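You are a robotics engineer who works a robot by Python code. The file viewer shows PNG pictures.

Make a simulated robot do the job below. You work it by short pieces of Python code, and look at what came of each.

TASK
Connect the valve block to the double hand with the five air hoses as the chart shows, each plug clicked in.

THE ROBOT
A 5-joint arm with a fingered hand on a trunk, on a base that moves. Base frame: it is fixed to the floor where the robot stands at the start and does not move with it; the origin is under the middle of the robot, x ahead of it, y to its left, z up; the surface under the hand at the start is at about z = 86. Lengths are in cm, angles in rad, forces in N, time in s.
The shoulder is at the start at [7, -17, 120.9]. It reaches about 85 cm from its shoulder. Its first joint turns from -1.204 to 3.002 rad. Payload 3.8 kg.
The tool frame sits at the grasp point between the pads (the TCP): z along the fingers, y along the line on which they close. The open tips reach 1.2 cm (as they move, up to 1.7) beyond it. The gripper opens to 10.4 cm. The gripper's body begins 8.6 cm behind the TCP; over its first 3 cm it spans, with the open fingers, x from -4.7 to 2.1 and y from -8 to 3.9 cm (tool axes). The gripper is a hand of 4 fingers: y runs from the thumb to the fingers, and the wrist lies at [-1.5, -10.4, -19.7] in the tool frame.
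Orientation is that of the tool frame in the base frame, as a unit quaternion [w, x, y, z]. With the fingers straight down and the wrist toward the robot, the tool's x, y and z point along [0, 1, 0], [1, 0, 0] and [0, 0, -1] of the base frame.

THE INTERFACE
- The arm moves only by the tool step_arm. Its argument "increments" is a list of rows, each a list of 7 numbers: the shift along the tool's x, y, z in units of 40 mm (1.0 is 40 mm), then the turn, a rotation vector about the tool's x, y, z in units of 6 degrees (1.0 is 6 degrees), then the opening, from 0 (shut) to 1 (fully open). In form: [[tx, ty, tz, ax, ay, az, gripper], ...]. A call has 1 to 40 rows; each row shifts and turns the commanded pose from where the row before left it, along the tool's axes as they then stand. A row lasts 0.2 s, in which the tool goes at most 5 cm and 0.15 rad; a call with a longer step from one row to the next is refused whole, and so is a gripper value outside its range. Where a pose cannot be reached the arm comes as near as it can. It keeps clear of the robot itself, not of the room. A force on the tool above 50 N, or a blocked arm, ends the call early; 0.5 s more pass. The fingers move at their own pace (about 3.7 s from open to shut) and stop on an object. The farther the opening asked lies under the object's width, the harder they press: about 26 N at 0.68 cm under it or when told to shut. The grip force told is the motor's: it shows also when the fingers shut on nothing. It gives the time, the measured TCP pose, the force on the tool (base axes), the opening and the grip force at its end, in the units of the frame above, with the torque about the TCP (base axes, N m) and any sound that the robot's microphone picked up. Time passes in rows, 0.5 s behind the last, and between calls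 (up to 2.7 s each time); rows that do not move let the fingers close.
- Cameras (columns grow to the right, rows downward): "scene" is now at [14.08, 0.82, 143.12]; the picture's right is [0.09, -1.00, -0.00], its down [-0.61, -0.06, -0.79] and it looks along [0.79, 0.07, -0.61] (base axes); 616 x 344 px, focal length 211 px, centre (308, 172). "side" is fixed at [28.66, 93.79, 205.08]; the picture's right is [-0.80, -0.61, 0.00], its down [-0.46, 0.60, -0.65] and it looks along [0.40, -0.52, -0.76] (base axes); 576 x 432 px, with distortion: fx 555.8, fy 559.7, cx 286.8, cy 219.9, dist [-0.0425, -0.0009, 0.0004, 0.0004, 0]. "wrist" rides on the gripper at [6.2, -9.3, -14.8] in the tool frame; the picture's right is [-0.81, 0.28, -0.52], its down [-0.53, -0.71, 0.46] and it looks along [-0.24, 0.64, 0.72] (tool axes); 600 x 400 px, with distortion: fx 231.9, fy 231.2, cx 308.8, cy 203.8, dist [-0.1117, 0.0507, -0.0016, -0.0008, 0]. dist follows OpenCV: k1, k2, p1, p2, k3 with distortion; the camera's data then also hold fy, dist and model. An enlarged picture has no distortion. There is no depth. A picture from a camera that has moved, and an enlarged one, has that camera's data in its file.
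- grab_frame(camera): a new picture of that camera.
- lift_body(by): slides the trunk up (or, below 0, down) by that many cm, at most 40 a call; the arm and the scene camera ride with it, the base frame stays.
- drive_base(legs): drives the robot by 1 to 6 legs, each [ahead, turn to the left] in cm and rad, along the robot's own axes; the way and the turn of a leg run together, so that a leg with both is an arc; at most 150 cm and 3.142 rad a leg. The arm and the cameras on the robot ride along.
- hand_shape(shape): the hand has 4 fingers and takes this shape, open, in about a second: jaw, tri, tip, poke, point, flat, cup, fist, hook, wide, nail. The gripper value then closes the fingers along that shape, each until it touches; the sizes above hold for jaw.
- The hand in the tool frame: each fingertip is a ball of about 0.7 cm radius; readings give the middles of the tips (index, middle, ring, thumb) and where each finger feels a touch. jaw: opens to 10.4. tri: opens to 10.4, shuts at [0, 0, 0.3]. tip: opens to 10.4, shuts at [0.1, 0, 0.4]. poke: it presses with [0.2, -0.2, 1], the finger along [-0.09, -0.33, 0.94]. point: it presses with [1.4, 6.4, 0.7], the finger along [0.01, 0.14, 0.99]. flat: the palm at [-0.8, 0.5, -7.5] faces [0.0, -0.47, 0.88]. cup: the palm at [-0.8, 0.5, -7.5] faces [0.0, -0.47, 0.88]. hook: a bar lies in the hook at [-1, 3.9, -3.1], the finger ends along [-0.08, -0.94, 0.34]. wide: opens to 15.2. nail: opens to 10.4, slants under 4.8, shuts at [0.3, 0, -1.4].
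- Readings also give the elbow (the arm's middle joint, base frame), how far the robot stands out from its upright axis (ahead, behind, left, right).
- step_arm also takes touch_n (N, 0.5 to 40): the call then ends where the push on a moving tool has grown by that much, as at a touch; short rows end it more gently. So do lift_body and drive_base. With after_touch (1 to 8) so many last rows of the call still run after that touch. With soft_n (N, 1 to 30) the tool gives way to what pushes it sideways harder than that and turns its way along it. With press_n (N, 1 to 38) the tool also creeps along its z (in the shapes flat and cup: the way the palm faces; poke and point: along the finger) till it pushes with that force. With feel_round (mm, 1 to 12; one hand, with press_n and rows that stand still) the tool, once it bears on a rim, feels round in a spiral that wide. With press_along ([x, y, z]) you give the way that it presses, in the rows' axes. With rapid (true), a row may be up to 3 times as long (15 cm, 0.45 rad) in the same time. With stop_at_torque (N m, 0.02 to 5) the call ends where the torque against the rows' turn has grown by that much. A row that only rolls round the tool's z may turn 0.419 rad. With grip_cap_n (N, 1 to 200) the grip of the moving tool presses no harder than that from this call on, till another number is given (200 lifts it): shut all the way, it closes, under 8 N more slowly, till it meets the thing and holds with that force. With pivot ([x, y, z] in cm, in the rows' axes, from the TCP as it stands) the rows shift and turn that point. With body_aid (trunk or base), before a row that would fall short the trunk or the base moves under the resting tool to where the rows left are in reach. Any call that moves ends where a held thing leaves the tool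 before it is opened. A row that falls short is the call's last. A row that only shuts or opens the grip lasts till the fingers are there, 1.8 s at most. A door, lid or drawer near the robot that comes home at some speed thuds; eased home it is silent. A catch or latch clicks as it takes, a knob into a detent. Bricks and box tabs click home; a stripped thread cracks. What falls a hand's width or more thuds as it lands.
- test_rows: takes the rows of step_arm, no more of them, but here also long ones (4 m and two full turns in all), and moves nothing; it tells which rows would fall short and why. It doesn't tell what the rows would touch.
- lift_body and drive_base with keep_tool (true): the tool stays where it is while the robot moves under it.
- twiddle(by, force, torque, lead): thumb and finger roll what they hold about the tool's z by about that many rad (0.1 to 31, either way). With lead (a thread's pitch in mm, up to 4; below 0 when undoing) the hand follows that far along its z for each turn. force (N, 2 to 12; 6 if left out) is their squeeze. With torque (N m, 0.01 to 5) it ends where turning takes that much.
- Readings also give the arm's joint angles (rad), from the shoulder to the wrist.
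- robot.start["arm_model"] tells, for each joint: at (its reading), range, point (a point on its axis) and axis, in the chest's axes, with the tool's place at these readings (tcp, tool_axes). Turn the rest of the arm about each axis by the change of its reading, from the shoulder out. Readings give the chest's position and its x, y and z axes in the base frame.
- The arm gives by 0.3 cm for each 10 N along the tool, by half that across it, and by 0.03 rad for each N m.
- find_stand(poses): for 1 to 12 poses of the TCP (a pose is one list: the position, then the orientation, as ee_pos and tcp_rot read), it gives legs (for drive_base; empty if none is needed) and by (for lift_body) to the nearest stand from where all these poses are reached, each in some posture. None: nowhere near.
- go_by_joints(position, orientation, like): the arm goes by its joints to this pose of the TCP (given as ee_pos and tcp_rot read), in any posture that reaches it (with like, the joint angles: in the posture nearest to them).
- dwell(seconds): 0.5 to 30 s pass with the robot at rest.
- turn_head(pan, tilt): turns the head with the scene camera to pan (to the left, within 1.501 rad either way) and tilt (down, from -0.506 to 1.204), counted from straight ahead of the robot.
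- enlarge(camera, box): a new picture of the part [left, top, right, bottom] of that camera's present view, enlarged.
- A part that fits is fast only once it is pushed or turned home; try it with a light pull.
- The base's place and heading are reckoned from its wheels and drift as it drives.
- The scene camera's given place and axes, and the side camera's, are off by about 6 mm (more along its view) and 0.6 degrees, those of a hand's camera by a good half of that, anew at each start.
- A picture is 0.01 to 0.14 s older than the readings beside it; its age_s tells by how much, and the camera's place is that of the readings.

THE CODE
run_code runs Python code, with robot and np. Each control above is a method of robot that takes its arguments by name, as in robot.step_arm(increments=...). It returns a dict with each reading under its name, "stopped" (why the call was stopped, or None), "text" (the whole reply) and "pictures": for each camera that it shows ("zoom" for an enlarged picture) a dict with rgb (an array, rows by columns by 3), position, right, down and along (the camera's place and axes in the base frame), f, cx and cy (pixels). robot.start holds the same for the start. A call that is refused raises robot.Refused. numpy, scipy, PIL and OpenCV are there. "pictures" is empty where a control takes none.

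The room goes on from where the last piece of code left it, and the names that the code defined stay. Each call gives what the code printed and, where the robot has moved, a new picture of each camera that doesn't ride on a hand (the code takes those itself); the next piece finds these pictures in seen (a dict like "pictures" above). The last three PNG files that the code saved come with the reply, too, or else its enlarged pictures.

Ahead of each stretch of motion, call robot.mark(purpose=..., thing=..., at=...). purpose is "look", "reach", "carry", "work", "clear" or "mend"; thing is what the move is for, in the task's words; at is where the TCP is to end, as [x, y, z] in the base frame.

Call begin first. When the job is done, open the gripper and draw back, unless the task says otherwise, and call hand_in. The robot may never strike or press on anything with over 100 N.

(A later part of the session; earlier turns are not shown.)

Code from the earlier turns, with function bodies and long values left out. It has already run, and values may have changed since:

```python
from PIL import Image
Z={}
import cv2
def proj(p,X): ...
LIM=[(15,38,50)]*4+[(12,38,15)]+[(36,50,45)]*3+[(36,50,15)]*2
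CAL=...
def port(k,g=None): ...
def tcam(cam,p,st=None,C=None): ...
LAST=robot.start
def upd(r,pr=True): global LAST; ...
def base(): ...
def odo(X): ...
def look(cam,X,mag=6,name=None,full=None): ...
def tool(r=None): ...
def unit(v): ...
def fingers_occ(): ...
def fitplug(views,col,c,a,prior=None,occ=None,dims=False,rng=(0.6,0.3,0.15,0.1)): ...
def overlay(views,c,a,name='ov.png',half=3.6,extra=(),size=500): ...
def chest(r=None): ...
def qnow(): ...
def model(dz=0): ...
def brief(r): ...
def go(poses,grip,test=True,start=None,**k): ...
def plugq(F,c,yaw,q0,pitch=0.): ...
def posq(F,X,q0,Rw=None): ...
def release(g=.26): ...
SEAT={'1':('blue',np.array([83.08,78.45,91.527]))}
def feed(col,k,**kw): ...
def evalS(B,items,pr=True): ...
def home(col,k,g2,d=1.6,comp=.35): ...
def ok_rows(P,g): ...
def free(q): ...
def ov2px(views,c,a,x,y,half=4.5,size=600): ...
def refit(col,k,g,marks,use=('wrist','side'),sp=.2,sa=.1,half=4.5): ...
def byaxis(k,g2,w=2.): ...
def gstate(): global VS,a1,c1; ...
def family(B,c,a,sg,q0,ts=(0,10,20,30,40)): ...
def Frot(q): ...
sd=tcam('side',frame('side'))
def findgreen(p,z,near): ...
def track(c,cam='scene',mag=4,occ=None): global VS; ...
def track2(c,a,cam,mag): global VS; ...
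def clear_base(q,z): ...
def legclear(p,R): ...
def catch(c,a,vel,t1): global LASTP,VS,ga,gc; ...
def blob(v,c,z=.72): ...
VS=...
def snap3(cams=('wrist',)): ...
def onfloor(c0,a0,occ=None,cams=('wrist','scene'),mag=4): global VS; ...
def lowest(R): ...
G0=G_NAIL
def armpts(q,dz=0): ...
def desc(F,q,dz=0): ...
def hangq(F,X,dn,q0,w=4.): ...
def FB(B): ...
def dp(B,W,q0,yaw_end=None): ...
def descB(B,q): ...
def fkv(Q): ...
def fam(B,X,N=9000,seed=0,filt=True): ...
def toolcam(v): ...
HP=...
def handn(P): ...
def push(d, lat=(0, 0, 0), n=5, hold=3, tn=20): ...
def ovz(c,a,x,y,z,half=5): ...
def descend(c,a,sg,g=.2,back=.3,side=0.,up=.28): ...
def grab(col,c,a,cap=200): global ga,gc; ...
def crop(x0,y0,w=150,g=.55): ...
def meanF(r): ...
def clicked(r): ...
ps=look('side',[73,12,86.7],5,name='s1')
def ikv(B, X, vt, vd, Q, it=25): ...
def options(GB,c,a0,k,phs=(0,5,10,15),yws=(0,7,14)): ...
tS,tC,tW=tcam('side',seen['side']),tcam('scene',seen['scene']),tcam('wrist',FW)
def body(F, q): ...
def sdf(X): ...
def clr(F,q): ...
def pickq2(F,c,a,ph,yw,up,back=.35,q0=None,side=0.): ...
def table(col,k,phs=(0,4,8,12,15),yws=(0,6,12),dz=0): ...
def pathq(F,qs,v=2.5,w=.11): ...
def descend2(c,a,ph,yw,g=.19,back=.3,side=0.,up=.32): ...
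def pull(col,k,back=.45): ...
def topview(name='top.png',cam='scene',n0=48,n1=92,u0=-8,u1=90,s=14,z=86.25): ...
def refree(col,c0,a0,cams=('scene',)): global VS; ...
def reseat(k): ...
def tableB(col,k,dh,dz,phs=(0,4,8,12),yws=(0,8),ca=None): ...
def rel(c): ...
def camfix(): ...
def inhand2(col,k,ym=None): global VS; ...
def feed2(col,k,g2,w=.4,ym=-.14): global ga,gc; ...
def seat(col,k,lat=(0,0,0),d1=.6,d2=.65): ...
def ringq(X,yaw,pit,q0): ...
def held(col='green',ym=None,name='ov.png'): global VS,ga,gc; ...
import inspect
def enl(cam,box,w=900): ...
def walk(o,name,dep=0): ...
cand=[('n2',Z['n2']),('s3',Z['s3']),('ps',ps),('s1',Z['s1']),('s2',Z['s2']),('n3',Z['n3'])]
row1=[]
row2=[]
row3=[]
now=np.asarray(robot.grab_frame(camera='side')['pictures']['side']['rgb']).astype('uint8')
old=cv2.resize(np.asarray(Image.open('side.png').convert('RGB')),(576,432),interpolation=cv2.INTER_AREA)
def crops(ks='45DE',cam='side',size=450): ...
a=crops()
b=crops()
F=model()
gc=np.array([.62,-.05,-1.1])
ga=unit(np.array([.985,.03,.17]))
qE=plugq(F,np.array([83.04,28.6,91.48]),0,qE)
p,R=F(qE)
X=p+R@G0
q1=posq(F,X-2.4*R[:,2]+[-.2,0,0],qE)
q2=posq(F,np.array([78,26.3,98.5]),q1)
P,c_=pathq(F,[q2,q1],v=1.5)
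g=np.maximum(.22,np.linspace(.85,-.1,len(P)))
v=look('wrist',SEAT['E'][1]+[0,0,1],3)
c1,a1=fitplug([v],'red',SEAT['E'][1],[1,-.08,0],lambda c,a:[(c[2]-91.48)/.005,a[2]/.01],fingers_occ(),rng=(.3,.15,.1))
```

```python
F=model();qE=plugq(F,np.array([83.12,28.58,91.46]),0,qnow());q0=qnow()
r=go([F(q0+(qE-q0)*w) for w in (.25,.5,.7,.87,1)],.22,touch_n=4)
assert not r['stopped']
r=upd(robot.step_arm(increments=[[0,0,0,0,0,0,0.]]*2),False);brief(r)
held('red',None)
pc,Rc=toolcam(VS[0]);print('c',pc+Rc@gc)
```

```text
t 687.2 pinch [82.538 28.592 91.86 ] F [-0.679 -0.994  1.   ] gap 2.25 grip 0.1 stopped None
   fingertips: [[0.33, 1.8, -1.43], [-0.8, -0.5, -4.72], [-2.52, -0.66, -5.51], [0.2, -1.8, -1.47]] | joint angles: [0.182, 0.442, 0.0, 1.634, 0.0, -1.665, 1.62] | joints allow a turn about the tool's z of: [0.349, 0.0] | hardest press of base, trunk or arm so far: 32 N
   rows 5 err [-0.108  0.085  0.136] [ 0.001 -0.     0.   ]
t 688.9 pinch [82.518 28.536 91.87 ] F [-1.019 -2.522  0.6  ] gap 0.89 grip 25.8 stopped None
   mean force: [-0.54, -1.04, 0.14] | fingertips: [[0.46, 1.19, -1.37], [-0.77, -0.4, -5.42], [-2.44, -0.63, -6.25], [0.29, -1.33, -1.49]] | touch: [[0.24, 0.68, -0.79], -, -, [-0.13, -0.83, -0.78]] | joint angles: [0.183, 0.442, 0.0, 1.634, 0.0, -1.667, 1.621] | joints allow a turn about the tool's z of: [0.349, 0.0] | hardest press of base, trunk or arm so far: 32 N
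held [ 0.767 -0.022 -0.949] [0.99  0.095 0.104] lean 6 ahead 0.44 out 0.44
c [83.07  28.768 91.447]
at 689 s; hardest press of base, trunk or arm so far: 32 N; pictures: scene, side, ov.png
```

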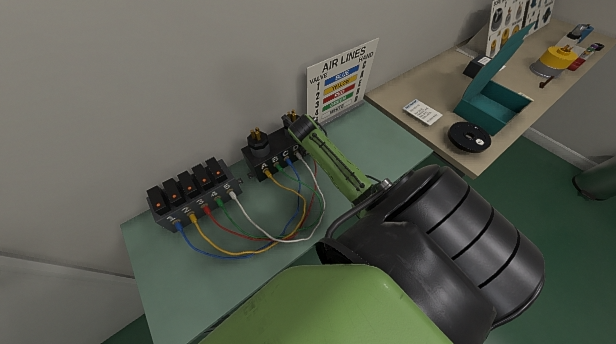

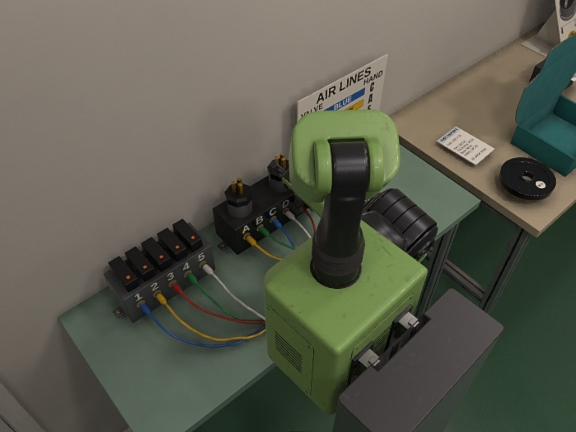

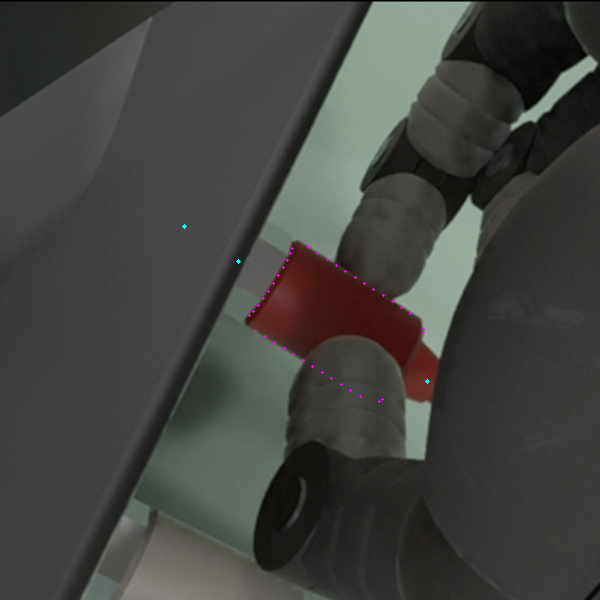

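```python
robot.mark(purpose='work',thing='press red air hose plug fully home in hand port E',at=odo(tool()[0]+[.5,-.1,0]))
r=push(.7,np.array([0,-.15,0]),n=5,hold=3,tn=18);print(clicked(r))
held('red',-.1);pc,Rc=toolcam(VS[0]);print('c',pc+Rc@gc,Rc@ga)
Image.fromarray(crops('DE')).save('f1.png')
```

```text
t 690.6 pinch [82.725 28.512 91.81 ] F [-12.127  -0.557  -0.1  ] gap 0.84 grip 26.8 stopped None
   mean force: [-10.99, 1.89, -0.07] | fingertips: [[0.4, 1.13, -1.39], [-0.77, -0.35, -5.86], [-2.5, -0.43, -6.48], [0.0, -1.37, -1.48]] | touch: [[0.1, 0.57, -0.99], -, -, [-0.24, -0.69, -0.86]] | joint angles: [0.195, 0.44, 0.0, 1.609, 0.0, -1.658, 1.609] | joints allow a turn about the tool's z of: [0.524, 0.0] | hardest press of base, trunk or arm so far: 32 N
   rows 8 err [-0.499  0.124 -0.061] [-0.002  0.004  0.002]
   meanF table [-11.12   -0.831  -0.07 ] tool [-10.963   0.489  -1.98 ]
False
held [ 0.624 -0.077 -1.047] [0.996 0.053 0.077] lean 4 ahead 0.45 out 0.35
c [83.096 28.603 91.272] [ 0.996 -0.037  0.084]
at 691 s; hardest press of base, trunk or arm so far: 32 N; pictures: scene, side, ov.png, f1.png
```

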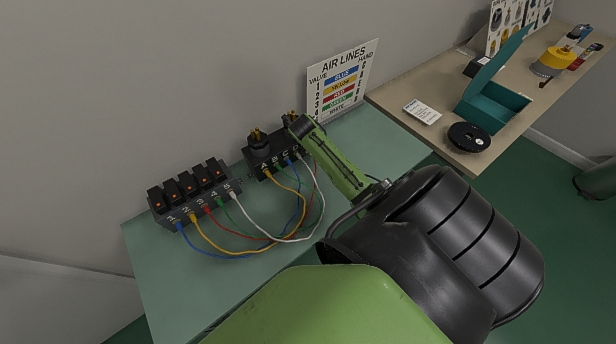

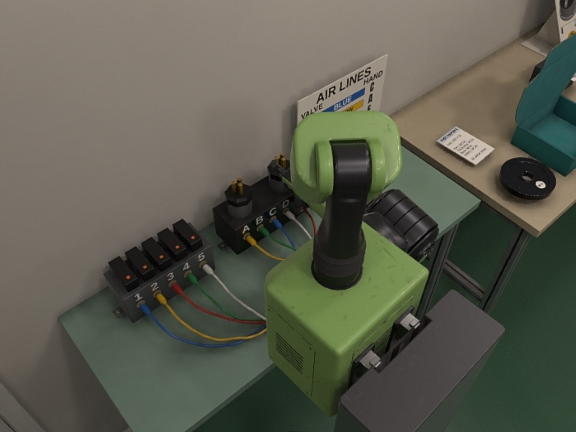

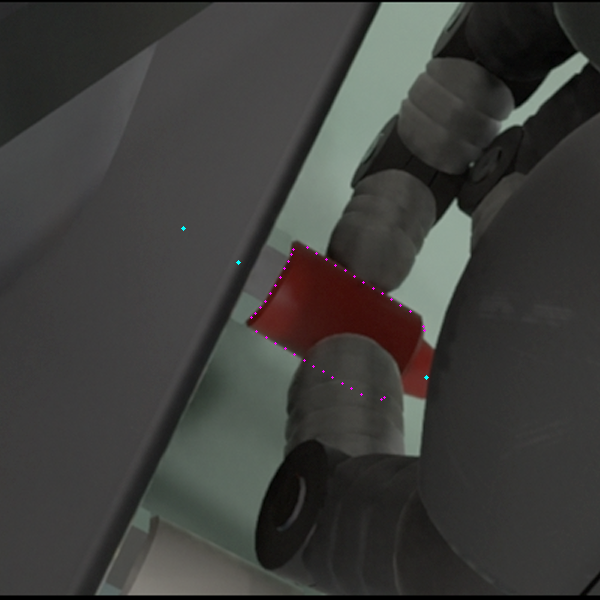

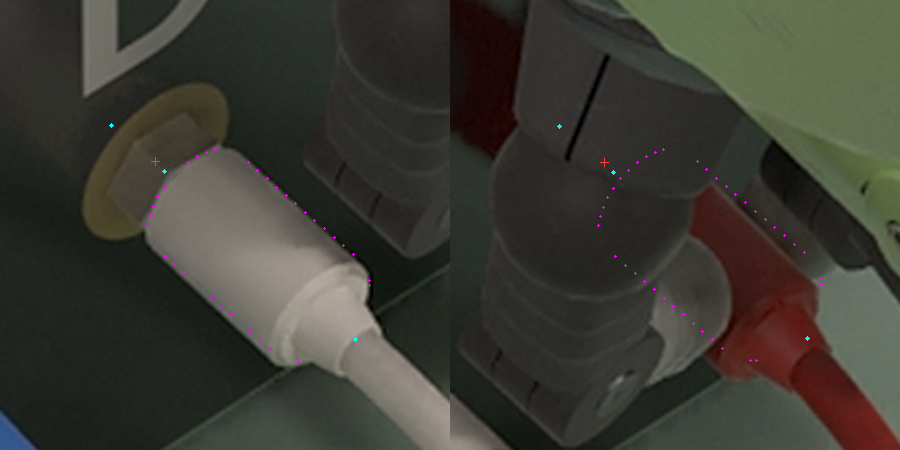

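```python
r=push(.85,np.array([0,-.2,.1]),n=4,hold=3,tn=12);print(clicked(r))
held('red',-.1);pc,Rc=toolcam(VS[0]);print('c',pc+Rc@gc,Rc@ga)
Image.fromarray(crops('DE')).save('f1.png')
```

```text
t 692.2 pinch [83.173 28.555 91.769] F [-19.16    0.778   0.5  ] gap 0.81 grip 26.0 stopped None
   mean force: [-17.83, 5.49, 0.05] | fingertips: [[0.4, 1.13, -1.39], [-0.77, -0.35, -5.86], [-2.5, -0.49, -6.52], [0.01, -1.24, -1.57]] | touch: [[0.31, 0.64, -0.93], -, -, [-0.22, -0.71, -1.17]] | joint angles: [0.216, 0.436, 0.0, 1.583, 0.0, -1.656, 1.606] | joints allow a turn about the tool's z of: [0.524, 0.0] | hardest press of base, trunk or arm so far: 32 N
   rows 7 err [-0.409  0.244 -0.14 ] [ 0.     0.005 -0.003]
   meanF table [-18.629   1.003   0.05 ] tool [-18.372  -1.478  -2.888]
False
held [ 0.324 -0.083 -1.207] [0.982 0.045 0.183] lean 11 ahead 0.17 out 0.25
c [83.282 28.514 91.512] [ 1.    -0.014 -0.024]
at 692 s; hardest press of base, trunk or arm so far: 32 N; pictures: scene, side, ov.png, f1.png
```

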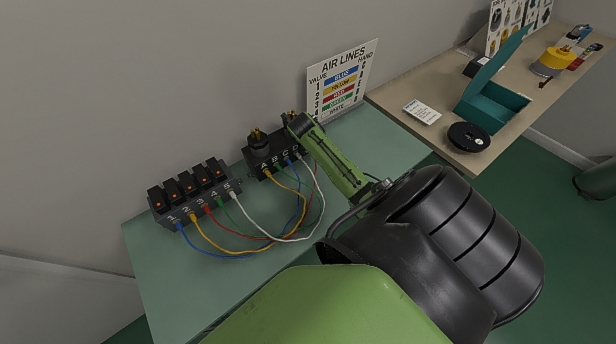

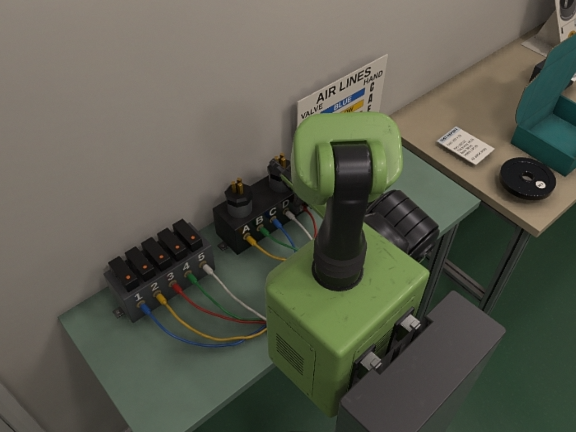

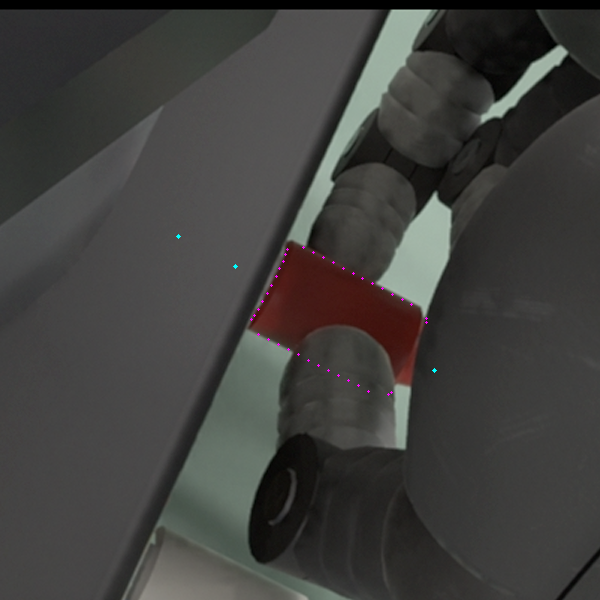

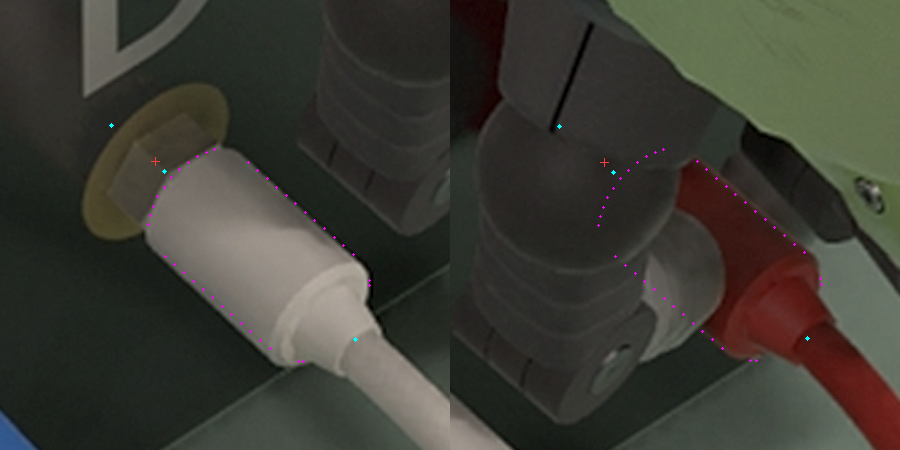

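```python
def pull3(col,k,n=3,rows=7):
    robot.mark(purpose='work',thing=f'light pull on {col} plug in port {k}',at=LAST['ee_pos'])
    p,R=tool()
    r=upd(robot.step_arm(increments=[[0,0,0,0,0,0,0.]]*rows,press_n=n,press_along=[float(v) for v in R.T@[-1,0,0]]),False);brief(r);print('   pull',meanF(r))
pull3('red','E')
Image.fromarray(crops('DE')).save('f1.png')
print(base(),chest())
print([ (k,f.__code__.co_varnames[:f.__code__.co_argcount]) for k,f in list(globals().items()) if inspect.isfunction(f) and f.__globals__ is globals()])
```

```text
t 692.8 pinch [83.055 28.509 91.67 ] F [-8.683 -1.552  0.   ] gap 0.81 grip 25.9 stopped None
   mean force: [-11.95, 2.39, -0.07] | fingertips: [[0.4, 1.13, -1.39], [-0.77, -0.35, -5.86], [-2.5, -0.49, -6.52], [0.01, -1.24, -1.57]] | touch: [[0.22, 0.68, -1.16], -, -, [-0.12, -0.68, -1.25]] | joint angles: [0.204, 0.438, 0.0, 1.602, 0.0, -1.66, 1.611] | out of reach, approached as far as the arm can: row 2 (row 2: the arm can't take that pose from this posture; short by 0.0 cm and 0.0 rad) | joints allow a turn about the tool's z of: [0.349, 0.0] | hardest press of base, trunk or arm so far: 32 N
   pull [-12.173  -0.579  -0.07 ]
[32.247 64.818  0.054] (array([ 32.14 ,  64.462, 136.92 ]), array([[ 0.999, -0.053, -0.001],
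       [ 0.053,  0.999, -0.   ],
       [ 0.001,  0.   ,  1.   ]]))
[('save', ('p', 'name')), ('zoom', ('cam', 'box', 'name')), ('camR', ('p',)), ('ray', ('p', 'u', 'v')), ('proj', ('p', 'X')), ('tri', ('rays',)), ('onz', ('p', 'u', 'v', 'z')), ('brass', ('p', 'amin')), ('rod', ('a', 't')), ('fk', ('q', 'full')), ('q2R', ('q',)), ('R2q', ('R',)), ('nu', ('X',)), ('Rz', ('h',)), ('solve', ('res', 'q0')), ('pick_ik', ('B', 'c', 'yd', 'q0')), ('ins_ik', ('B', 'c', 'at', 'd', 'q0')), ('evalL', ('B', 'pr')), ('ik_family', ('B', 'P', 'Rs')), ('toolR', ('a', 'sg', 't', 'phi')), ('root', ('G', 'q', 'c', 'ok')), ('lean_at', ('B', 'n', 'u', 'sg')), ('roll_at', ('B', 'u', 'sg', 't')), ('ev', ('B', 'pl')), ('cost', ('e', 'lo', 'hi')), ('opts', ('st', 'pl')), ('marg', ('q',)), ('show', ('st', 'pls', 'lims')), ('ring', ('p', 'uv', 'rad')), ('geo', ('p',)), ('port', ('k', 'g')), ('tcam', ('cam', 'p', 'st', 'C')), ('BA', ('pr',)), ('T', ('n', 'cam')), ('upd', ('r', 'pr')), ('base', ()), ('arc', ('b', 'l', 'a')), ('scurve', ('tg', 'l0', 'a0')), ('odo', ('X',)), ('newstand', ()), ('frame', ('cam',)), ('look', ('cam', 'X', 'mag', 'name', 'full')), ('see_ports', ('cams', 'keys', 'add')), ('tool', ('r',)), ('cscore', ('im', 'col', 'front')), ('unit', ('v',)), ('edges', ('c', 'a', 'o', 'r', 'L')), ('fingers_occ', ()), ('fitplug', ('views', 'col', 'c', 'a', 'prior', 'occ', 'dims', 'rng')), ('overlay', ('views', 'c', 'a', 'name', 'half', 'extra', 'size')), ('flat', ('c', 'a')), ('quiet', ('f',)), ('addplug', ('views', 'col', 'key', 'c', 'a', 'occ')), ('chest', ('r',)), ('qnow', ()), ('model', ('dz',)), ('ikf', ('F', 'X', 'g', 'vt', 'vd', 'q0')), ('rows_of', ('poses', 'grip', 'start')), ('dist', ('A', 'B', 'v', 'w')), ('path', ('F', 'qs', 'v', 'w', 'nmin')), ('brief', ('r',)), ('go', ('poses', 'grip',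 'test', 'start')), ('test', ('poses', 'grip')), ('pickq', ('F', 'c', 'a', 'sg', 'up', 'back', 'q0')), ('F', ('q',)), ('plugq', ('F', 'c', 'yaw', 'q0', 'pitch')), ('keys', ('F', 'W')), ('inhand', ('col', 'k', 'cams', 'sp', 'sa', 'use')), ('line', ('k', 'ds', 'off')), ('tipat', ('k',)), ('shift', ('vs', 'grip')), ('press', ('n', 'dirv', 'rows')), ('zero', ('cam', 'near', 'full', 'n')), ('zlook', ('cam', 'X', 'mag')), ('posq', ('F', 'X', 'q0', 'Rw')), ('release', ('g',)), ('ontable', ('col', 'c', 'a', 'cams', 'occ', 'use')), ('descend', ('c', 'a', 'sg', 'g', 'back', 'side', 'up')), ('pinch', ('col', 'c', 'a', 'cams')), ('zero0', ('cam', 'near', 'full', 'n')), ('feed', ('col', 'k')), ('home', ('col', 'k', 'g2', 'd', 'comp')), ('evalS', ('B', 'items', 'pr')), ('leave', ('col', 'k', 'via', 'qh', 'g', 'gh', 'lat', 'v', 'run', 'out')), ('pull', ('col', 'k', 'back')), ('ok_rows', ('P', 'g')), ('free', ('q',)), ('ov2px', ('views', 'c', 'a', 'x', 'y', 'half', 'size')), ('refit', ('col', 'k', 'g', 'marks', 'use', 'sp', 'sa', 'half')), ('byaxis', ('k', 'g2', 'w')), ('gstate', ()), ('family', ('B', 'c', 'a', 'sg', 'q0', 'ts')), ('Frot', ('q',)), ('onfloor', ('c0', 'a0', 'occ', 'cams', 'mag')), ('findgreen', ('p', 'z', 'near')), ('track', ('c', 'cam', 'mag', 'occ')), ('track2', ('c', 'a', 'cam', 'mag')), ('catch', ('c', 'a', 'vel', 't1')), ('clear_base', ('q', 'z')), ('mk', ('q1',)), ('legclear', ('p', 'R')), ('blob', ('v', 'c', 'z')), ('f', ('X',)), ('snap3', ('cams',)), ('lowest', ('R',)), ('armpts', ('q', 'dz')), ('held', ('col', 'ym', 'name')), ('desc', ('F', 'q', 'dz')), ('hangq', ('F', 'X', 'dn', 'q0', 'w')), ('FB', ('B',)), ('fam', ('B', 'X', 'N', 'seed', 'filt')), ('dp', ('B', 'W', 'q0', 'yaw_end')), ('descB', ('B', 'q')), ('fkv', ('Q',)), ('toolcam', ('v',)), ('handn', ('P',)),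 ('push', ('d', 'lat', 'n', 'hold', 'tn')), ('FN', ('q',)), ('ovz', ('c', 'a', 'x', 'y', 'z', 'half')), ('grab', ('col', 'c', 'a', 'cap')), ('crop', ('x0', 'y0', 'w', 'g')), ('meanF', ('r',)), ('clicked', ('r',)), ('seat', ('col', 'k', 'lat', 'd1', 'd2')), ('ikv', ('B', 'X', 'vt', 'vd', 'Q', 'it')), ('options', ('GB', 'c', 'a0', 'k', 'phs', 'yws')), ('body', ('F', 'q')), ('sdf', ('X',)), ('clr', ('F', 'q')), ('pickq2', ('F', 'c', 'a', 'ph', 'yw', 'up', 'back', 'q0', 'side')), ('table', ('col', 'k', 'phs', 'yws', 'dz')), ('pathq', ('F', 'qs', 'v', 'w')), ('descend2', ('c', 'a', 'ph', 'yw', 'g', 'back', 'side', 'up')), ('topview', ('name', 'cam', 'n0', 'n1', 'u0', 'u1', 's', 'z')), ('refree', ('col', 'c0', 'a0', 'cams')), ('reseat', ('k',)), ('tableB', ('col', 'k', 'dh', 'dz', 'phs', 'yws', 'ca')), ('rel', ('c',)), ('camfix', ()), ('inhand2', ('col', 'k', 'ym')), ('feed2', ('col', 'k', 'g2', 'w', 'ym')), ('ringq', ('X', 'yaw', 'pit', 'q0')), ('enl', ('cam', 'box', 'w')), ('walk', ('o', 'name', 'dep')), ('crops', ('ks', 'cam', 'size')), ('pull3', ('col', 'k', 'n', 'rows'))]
at 693 s; hardest press of base, trunk or arm so far: 32 N; pictures: scene, side, f1.png
```

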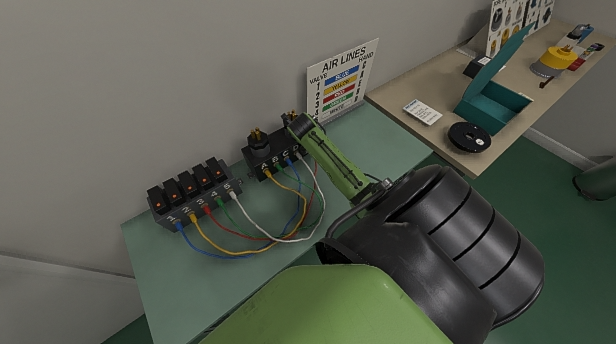

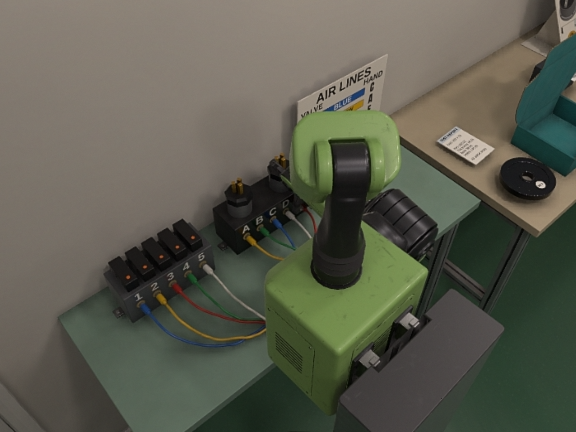

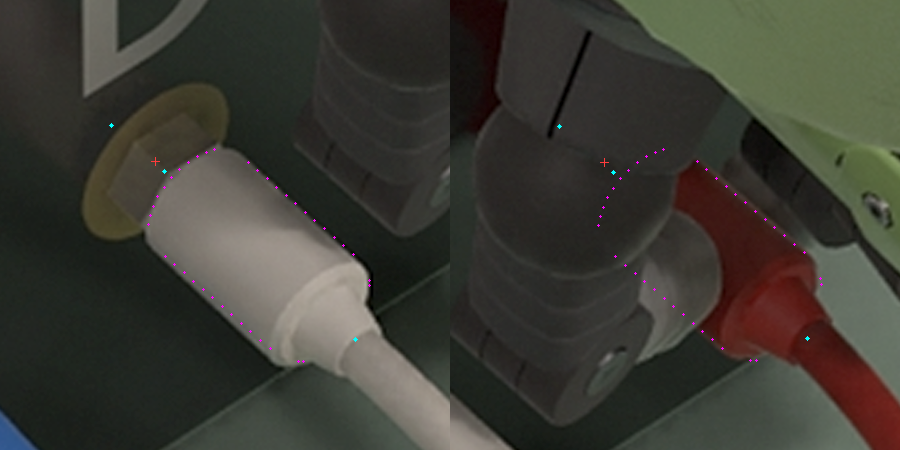

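```python
pull3('red','E')
Image.fromarray(crops('DE')).save('f1.png')
print(CAL['st'])
```

```text
t 693.3 pinch [83.007 28.538 91.66 ] F [-5.215 -3.468  0.6  ] gap 0.8 grip 26.3 stopped None
   fingertips: [[0.4, 1.13, -1.39], [-0.77, -0.35, -5.86], [-2.5, -0.49, -6.52], [0.03, -1.2, -1.64]] | touch: [[0.25, 0.65, -1.1], -, -, [-0.09, -0.66, -1.17]] | joint angles: [0.201, 0.438, 0.0, 1.607, 0.0, -1.66, 1.613] | out of reach, approached as far as the arm can: row 1 (row 1: the arm can't take that pose from this posture; short by 0.0 cm and 0.0 rad) | joints allow a turn about the tool's z of: [0.349, 0.0] | hardest press of base, trunk or arm so far: 32 N
   pull [-5.215 -3.468  0.6  ]
[array([-0.774,  0.135,  0.213]), array([-0.391, -0.593,  0.232]), array([-0.423, -0.521,  0.231]), array([-0.426, -0.54 ,  0.231]), array([-0.428, -0.43 ,  0.231]), array([-0.264, -0.737,  0.235]), array([-0.213, -0.439,  0.232]), array([-0.193, -0.596,  0.235]), array([-0.146, -0.341,  0.236]), array([-0.103, -0.466,  0.237]), array([-0.017, -0.581,  0.239]), array([ 0.218, -1.033,  0.246]), array([ 0.218, -0.97 ,  0.246]), array([ 0.215, -0.94 ,  0.245])]
at 693 s; hardest press of base, trunk or arm so far: 32 N; pictures: scene, side, f1.png
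```

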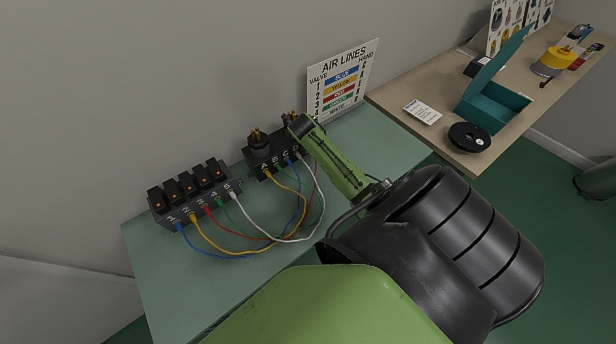

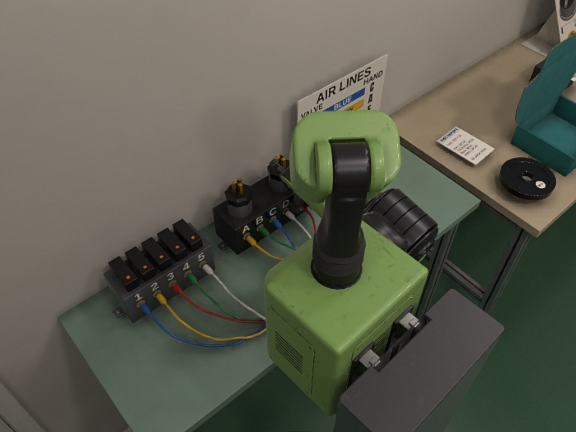

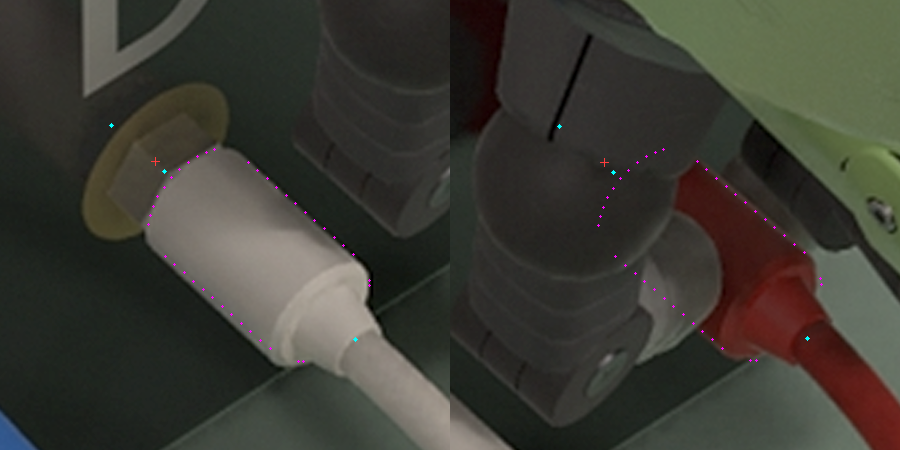

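```python
robot.mark(purpose='work',thing='light pull on red plug in hand port E',at=LAST['ee_pos'])
r=push(-.36,np.array([0,-.08,0]),n=3,hold=3,tn=12)
Image.fromarray(crops('DE')).save('f1.png')
F=model();gc=np.array([.62,-.05,-1.12])
for lean in (5,10,15,20):
    ga=unit(np.array([np.cos(np.radians(lean)),0,np.sin(np.radians(lean))]));q=qnow()
    for u in np.linspace(28.5,port('5')[1],12): q=plugq(F,np.array([82.95,u,91.47]),0,q)
    p,R=F(q);print(lean,q,'z',R[:,2],'y',R[:,1],clr(F,q),free(q))
```

```text
t 694.7 pinch [82.96  28.563 91.781] F [ 2.231 -0.679  1.   ] gap 0.76 grip 25.7 stopped None
   mean force: [0.66, -1.59, 0.41] | fingertips: [[0.4, 1.13, -1.39], [-0.77, -0.35, -5.86], [-2.5, -0.49, -6.52], [0.19, -1.24, -1.63]] | touch: [[0.43, 0.68, -1.13], -, -, [-0.02, -0.69, -1.25]] | joint angles: [0.195, 0.442, 0.0, 1.614, 0.0, -1.662, 1.613] | joints allow a turn about the tool's z of: [0.349, 0.0] | hardest press of base, trunk or arm so far: 32 N
   rows 6 err [0.314 0.105 0.121] [ 0.    -0.001  0.001]
   meanF table [ 1.026 -1.383  0.41 ] tool [ 1.089  1.296 -0.514]
5 [ 0.267 -0.134  1.643 -1.834  1.711] z [ 0.087  0.704 -0.705] y [-0.    -0.708 -0.706] (1.4, 11) None
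10 [ 0.218 -0.14   1.697 -1.769  1.759] z [ 0.174  0.708 -0.684] y [-0.    -0.695 -0.719] (1.5, 11) None
15 [ 0.17  -0.147  1.743 -1.697  1.809] z [ 0.259  0.709 -0.656] y [-0.    -0.679 -0.734] (1.6, 11) None
20 [ 0.123 -0.155  1.781 -1.62   1.86 ] z [ 0.342  0.706 -0.62 ] y [-0.    -0.66  -0.751] (1.7, 10) None
at 695 s; hardest press of base, trunk or arm so far: 32 N; pictures: scene, side, f1.png
```

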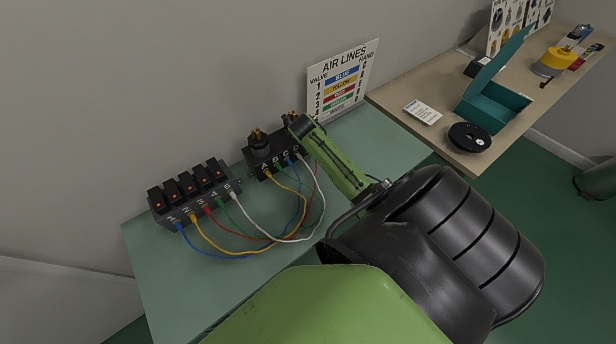

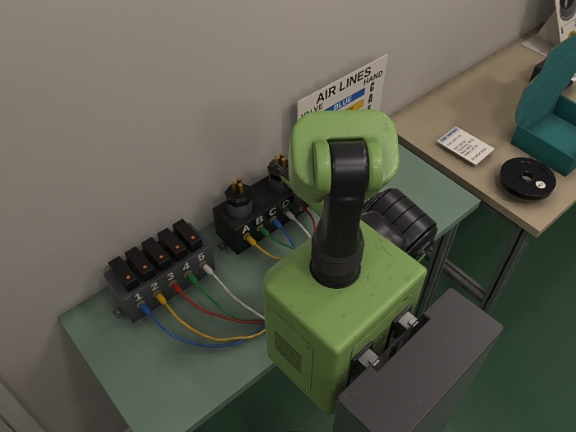

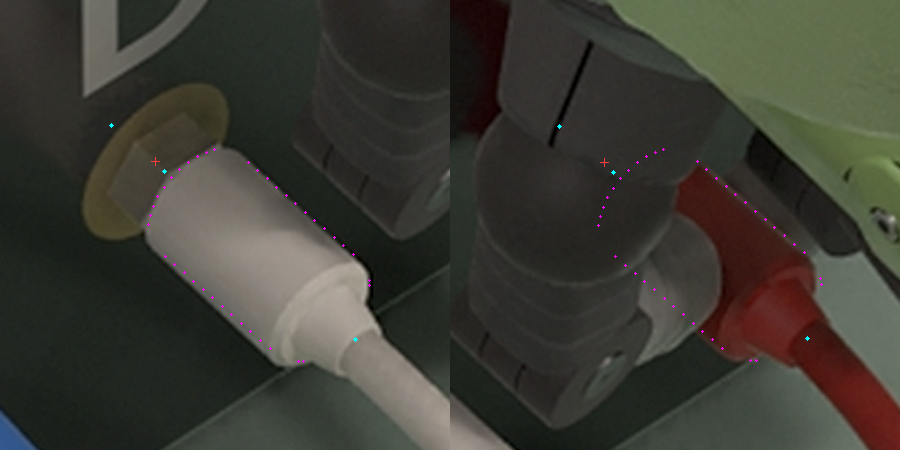

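```python
gc=np.array([.62,-.03,-1.15]);ga=unit(np.array([np.cos(np.radians(12)),0,np.sin(np.radians(12))]))
def plan5():
    F=model();p,R=tool();X=p+R@G0;q=qnow()
    for u in np.linspace(28.5,60.39,12): q=plugq(F,np.array([82.94,u,91.47]),0,q)
    q5=q;p5,R5=F(q5);X5=p5+R5@G0
    q1=posq(F,X-2.6*R[:,2]+[-.4,-.1,0],qnow())
    q2=posq(F,np.array([79.5,31,98]),q1*.85+q5*.15);q3=posq(F,np.array([78,43,99]),q1*.5+q5*.5);q4=posq(F,np.array([80,54.5,96.8]),q1*.15+q5*.85)
    qp=posq(F,X5-2.4*R5[:,2]+[-.1,0,0],q5)
    return F,[q1,q2,q3,q4,qp],q5
F,Kq,q5=plan5();P,c_=pathq(F,Kq,v=2.2);print(np.array(Kq),q5,LIM);print(ok_rows(P+[F((Kq[-1]+q5)/2),F(q5),F(plugq(F,np.array([84.3,60.39,91.47]),0,q5))],.22))
```

```text
rows 20 min clearance (1.2, 11) lowest 90.9
[[ 0.186  0.475  1.7   -1.746  1.616]
 [ 0.154  0.462  1.911 -1.938  1.653]
 [ 0.113  0.226  2.112 -2.007  1.717]
 [ 0.183 -0.04   1.96  -1.974  1.754]
 [ 0.192 -0.115  1.794 -1.811  1.778]] [ 0.199 -0.141  1.717 -1.742  1.779] [(15, 38, 50), (15, 38, 50), (15, 38, 50), (15, 38, 50), (12, 38, 15), (36, 50, 45), (36, 50, 45), (36, 50, 45), (36, 50, 15), (36, 50, 15)]
every row is in reach
True
at 695 s; hardest press of base, trunk or arm so far: 32 N; pictures: scene, side
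```

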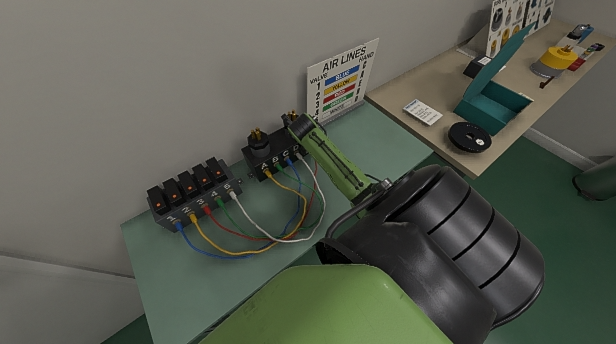

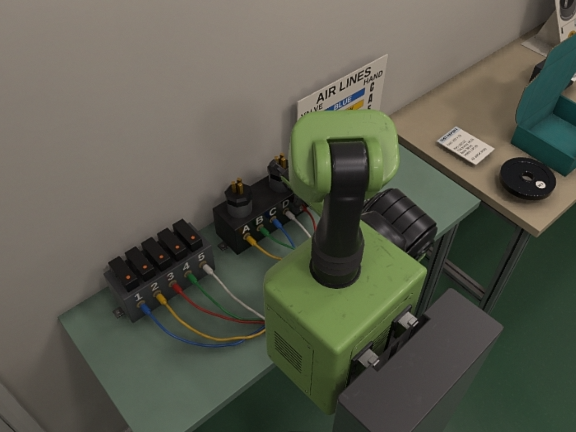

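```python
def hoseclear(P):
    H=np.vstack([x[0]+HP@x[1].T for x in P[4:]]);m=(H[:,1]<48.5)
    return H[m,2].min()
print(hoseclear(P),min(armpts(q)[:,2].min() for q in Kq) if isinstance(armpts(Kq[0]),np.ndarray) else armpts(Kq[-1]))
assert hoseclear(P)>93.3
robot.mark(purpose='clear',thing='red air hose plug in hand port E',at=odo(F(Kq[0])[0]))
release(.19)
F,Kq,q5=plan5();P,c_=pathq(F,Kq,v=2.2);assert c_>.6 and ok_rows(P,.22)
robot.mark(purpose='mend',thing='white air hose plug standing proud in valve port 5',at=odo(P[-1][0]))
g=np.r_[[.19]*5,[.26]*(len(P)-5)]
r=go(P,g)
reseat('E')
v=look('wrist',SEAT['5'][1],3);c1,a1=fitplug([v],'white',SEAT['5'][1],[1,.03,0],lambda c,a:[(c[2]-91.47)/.005,a[2]/.01],fingers_occ(),rng=(.25,.15,.1));overlay([v,look('side',c1)],c1,a1,half=5,size=800)
print(toolcam(v)[0]-tool()[0])
```

```text
95.9908394395713 103.9880636173533
t 696.2 pinch [82.72  28.493 91.811] F [ 0.097 -0.388  0.7  ] gap 2.13 grip 0.0 stopped None
   mean force: [0.53, -0.22, -0.02] | fingertips: [[0.3, 1.86, -1.41], [-0.8, -0.35, -4.71], [-2.49, -0.69, -5.62], [0.25, -1.72, -1.48]] | joint angles: [0.192, 0.442, 0.0, 1.62, 0.0, -1.663, 1.613] | joints allow a turn about the tool's z of: [0.349, 0.0] | hardest press of base, trunk or arm so far: 32 N
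rows 20 min clearance (1.4, 11) lowest 90.9
every row is in reach
t 701.1 pinch [81.707 58.54  93.665] F [-0.097 -0.849 -0.2  ] gap 2.68 grip 0.1 stopped None
   fingertips: [[0.2, 2.11, -1.47], [-0.8, -0.35, -4.71], [-2.49, -0.69, -5.62], [0.23, -2.15, -1.5]] | joint angles: [0.19, -0.12, 0.0, 1.81, 0.0, -1.82, 1.773] | joints allow a turn about the tool's z of: [0.0, -0.349] | hardest press of base, trunk or arm so far: 32 N
   rows 20 err [-0.166 -0.013  0.424] [ 0.002 -0.001  0.007]
red c [83.16  28.538 91.481] a [ 0.998 -0.056 -0.014] r,L 0.764 2.330 [('scene', 39, 0.019), ('side', 39, 0.017)]
seated E tip-port [ 0.985 -0.135 -0.078]
white c [82.992 60.363 91.47 ] a [0.999 0.043 0.001] r,L 0.726 2.330 [('wrist', 26, 0.007)]
[-0.122  0.102 -0.163]
at 701 s; hardest press of base, trunk or arm so far: 32 N; pictures: scene, side, ov.png
```

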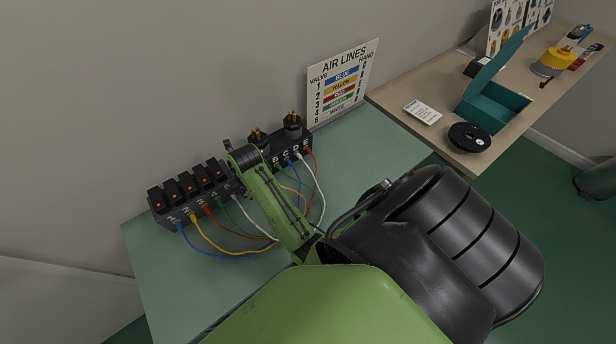

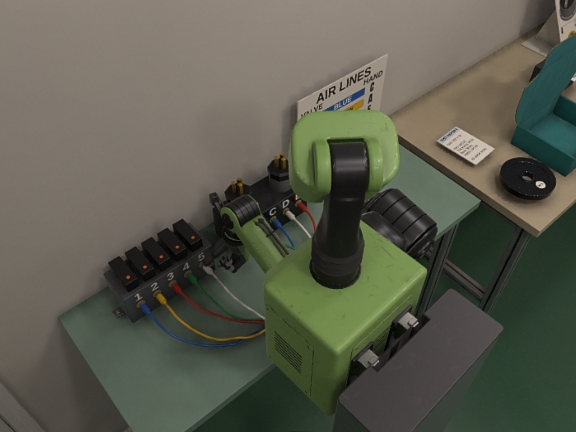

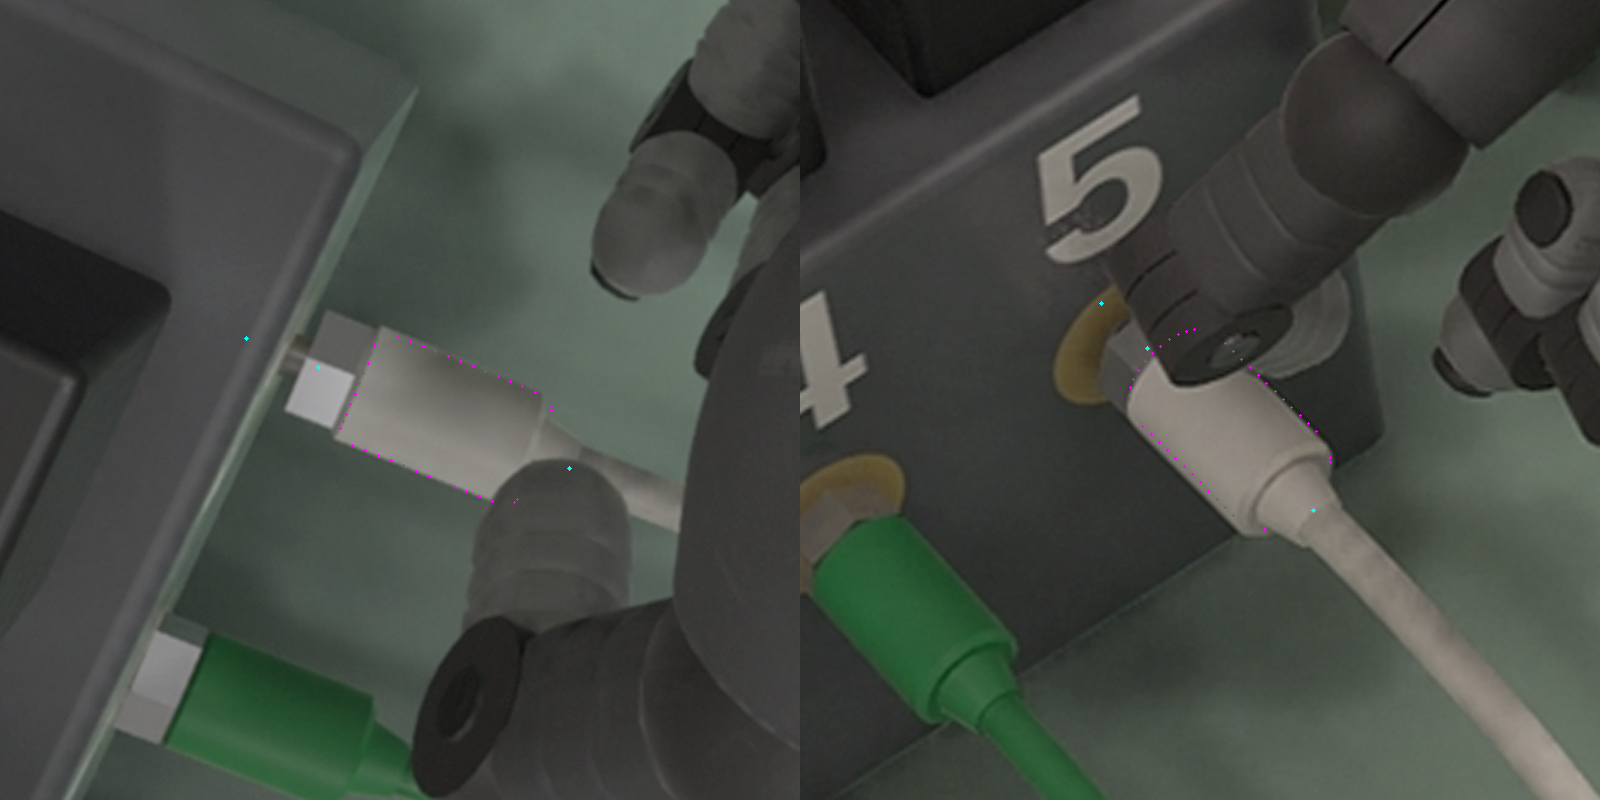

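```python
F=model();p,R=tool();pc,Rc=toolcam(v);ct=p+R@(Rc.T@(c1-pc));print(ct)
q5=plugq(F,ct,0,qnow());q0=qnow();print(clr(F,q5))
robot.mark(purpose='reach',thing='white air hose plug in valve port 5',at=odo(F(q5)[0]))
r=go([F(q0+(q5-q0)*w) for w in (.25,.5,.7,.87,1)],.26,touch_n=4)
assert not r['stopped']
v=look('wrist',SEAT['5'][1],3);c1,a1=fitplug([v],'white',SEAT['5'][1],[1,.03,0],lambda c,a:[(c[2]-91.47)/.005,a[2]/.01],fingers_occ(),rng=(.25,.15,.1));pc,Rc=toolcam(v);gt=Rc.T@(c1-pc);print('plug in tool',gt)
assert abs(gt[1])<.25 and -1.5<gt[2]<-.9
r=upd(robot.step_arm(increments=[[0,0,0,0,0,0,0.]]*2),False);brief(r)
held('white',None,name=None);pc,Rc=toolcam(VS[0]);print('c',pc+Rc@gc,Rc@ga);overlay(VS+[look('side',c1)],pc+Rc@gc,Rc@ga,half=5,size=700);
```

```text
[83.114 60.261 91.634]
(1.4, 11)
t 702.7 pinch [82.64  60.143 91.651] F [0.243 0.679 0.5  ] gap 2.68 grip 0.0 stopped None
   fingertips: [[0.2, 2.11, -1.47], [-0.8, -0.35, -4.71], [-2.49, -0.69, -5.62], [0.23, -2.15, -1.5]] | joint angles: [0.204, -0.141, 0.0, 1.71, 0.0, -1.735, 1.785] | joints allow a turn about the tool's z of: [0.0, -0.349] | hardest press of base, trunk or arm so far: 32 N
   rows 5 err [ 0.012  0.018 -0.139] [ 0.    -0.005 -0.008]
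white c [83.545 60.502 91.47 ] a [ 1.     0.03  -0.001] r,L 0.725 2.330 [('wrist', 21, 0.018)]
plug in tool [ 1.165 -0.089 -0.871]
Traceback (most recent call last):
  File "code226", line 7, in <module>
    assert abs(gt[1])<.25 and -1.5<gt[2]<-.9
           ^^^^^^^^^^^^^^^^^^^^^^^^^^^^^^^^^
AssertionError
at 703 s; hardest press of base, trunk or arm so far: 32 N; pictures: scene, side, 2436_zoom.png
```

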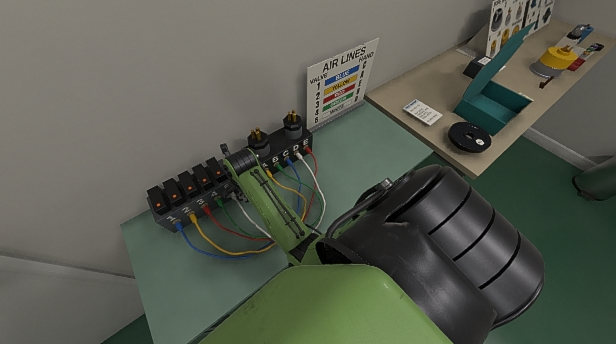

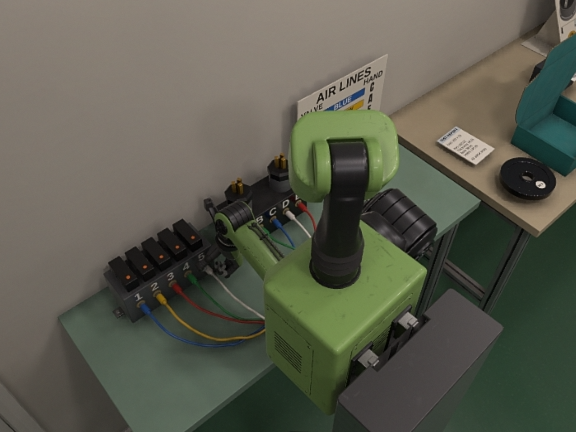

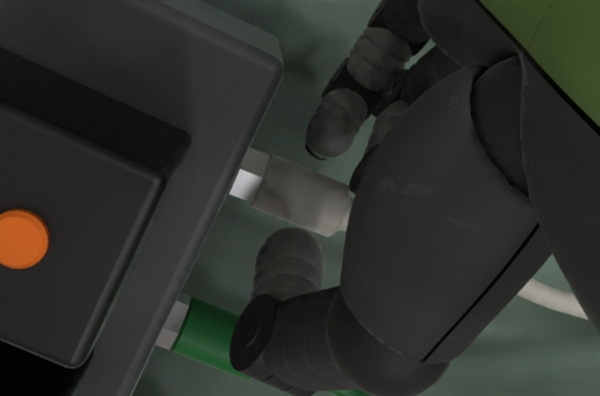

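```python
r=upd(robot.step_arm(increments=[[0,0,0,0,0,0,0.]]*2),False);brief(r);print(meanF(r))
assert .7<r['finger_gap']<1.1
robot.mark(purpose='work',thing='press white air hose plug home in valve port 5',at=odo(tool()[0]+[.5,0,0]))
gc=np.array([.62,-.08,-1.02]);ga=tool()[1][0].copy()
r=push(1.0,np.array([0,.05,.03]),n=6,hold=3,tn=20);print(clicked(r))
Image.fromarray(crops('45')).save('f1.png')
v=look('wrist',SEAT['5'][1],3);overlay([v],np.array([83.14,60.45,91.47]),np.array([1.,0,0]),half=5,size=700);
```

```text
t 704.6 pinch [82.678 60.165 91.684] F [-0.073  1.528  1.5  ] gap 0.74 grip 26.1 stopped None
   mean force: [-0.06, 0.46, 0.51] | fingertips: [[0.29, 0.98, -1.33], [-0.79, -0.43, -5.53], [-2.46, -0.6, -6.33], [0.18, -1.32, -1.48]] | touch: [[-0.02, 0.48, -0.87], -, -, [0.19, -0.8, -1.06]] | joint angles: [0.204, -0.141, 0.0, 1.71, 0.0, -1.733, 1.784] | joints allow a turn about the tool's z of: [0.0, -0.349] | hardest press of base, trunk or arm so far: 32 N
[-0.17   0.432  0.51 ]
t 706.6 pinch [83.129 60.176 91.668] F [-10.865   1.408   1.   ] gap 0.71 grip 26.0 stopped None
   mean force: [-10.57, 4.42, 0.74] | fingertips: [[0.29, 0.98, -1.33], [-0.84, -0.32, -5.91], [-2.53, -0.39, -6.54], [0.12, -1.3, -1.47]] | touch: [[0.14, 0.45, -0.99], -, -, [0.3, -0.83, -1.12]] | joint angles: [0.225, -0.138, 0.0, 1.681, 0.0, -1.731, 1.787] | joints allow a turn about the tool's z of: [0.0, -0.349] | hardest press of base, trunk or arm so far: 32 N
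   rows 9 err [-0.559 -0.04  -0.048] [-0.     0.008  0.001]
   meanF table [-11.326   1.725   0.74 ] tool [-11.236  -1.675  -1.662]
False
at 707 s; hardest press of base, trunk or arm so far: 32 N; pictures: scene, side, f1.png, ov.png
```

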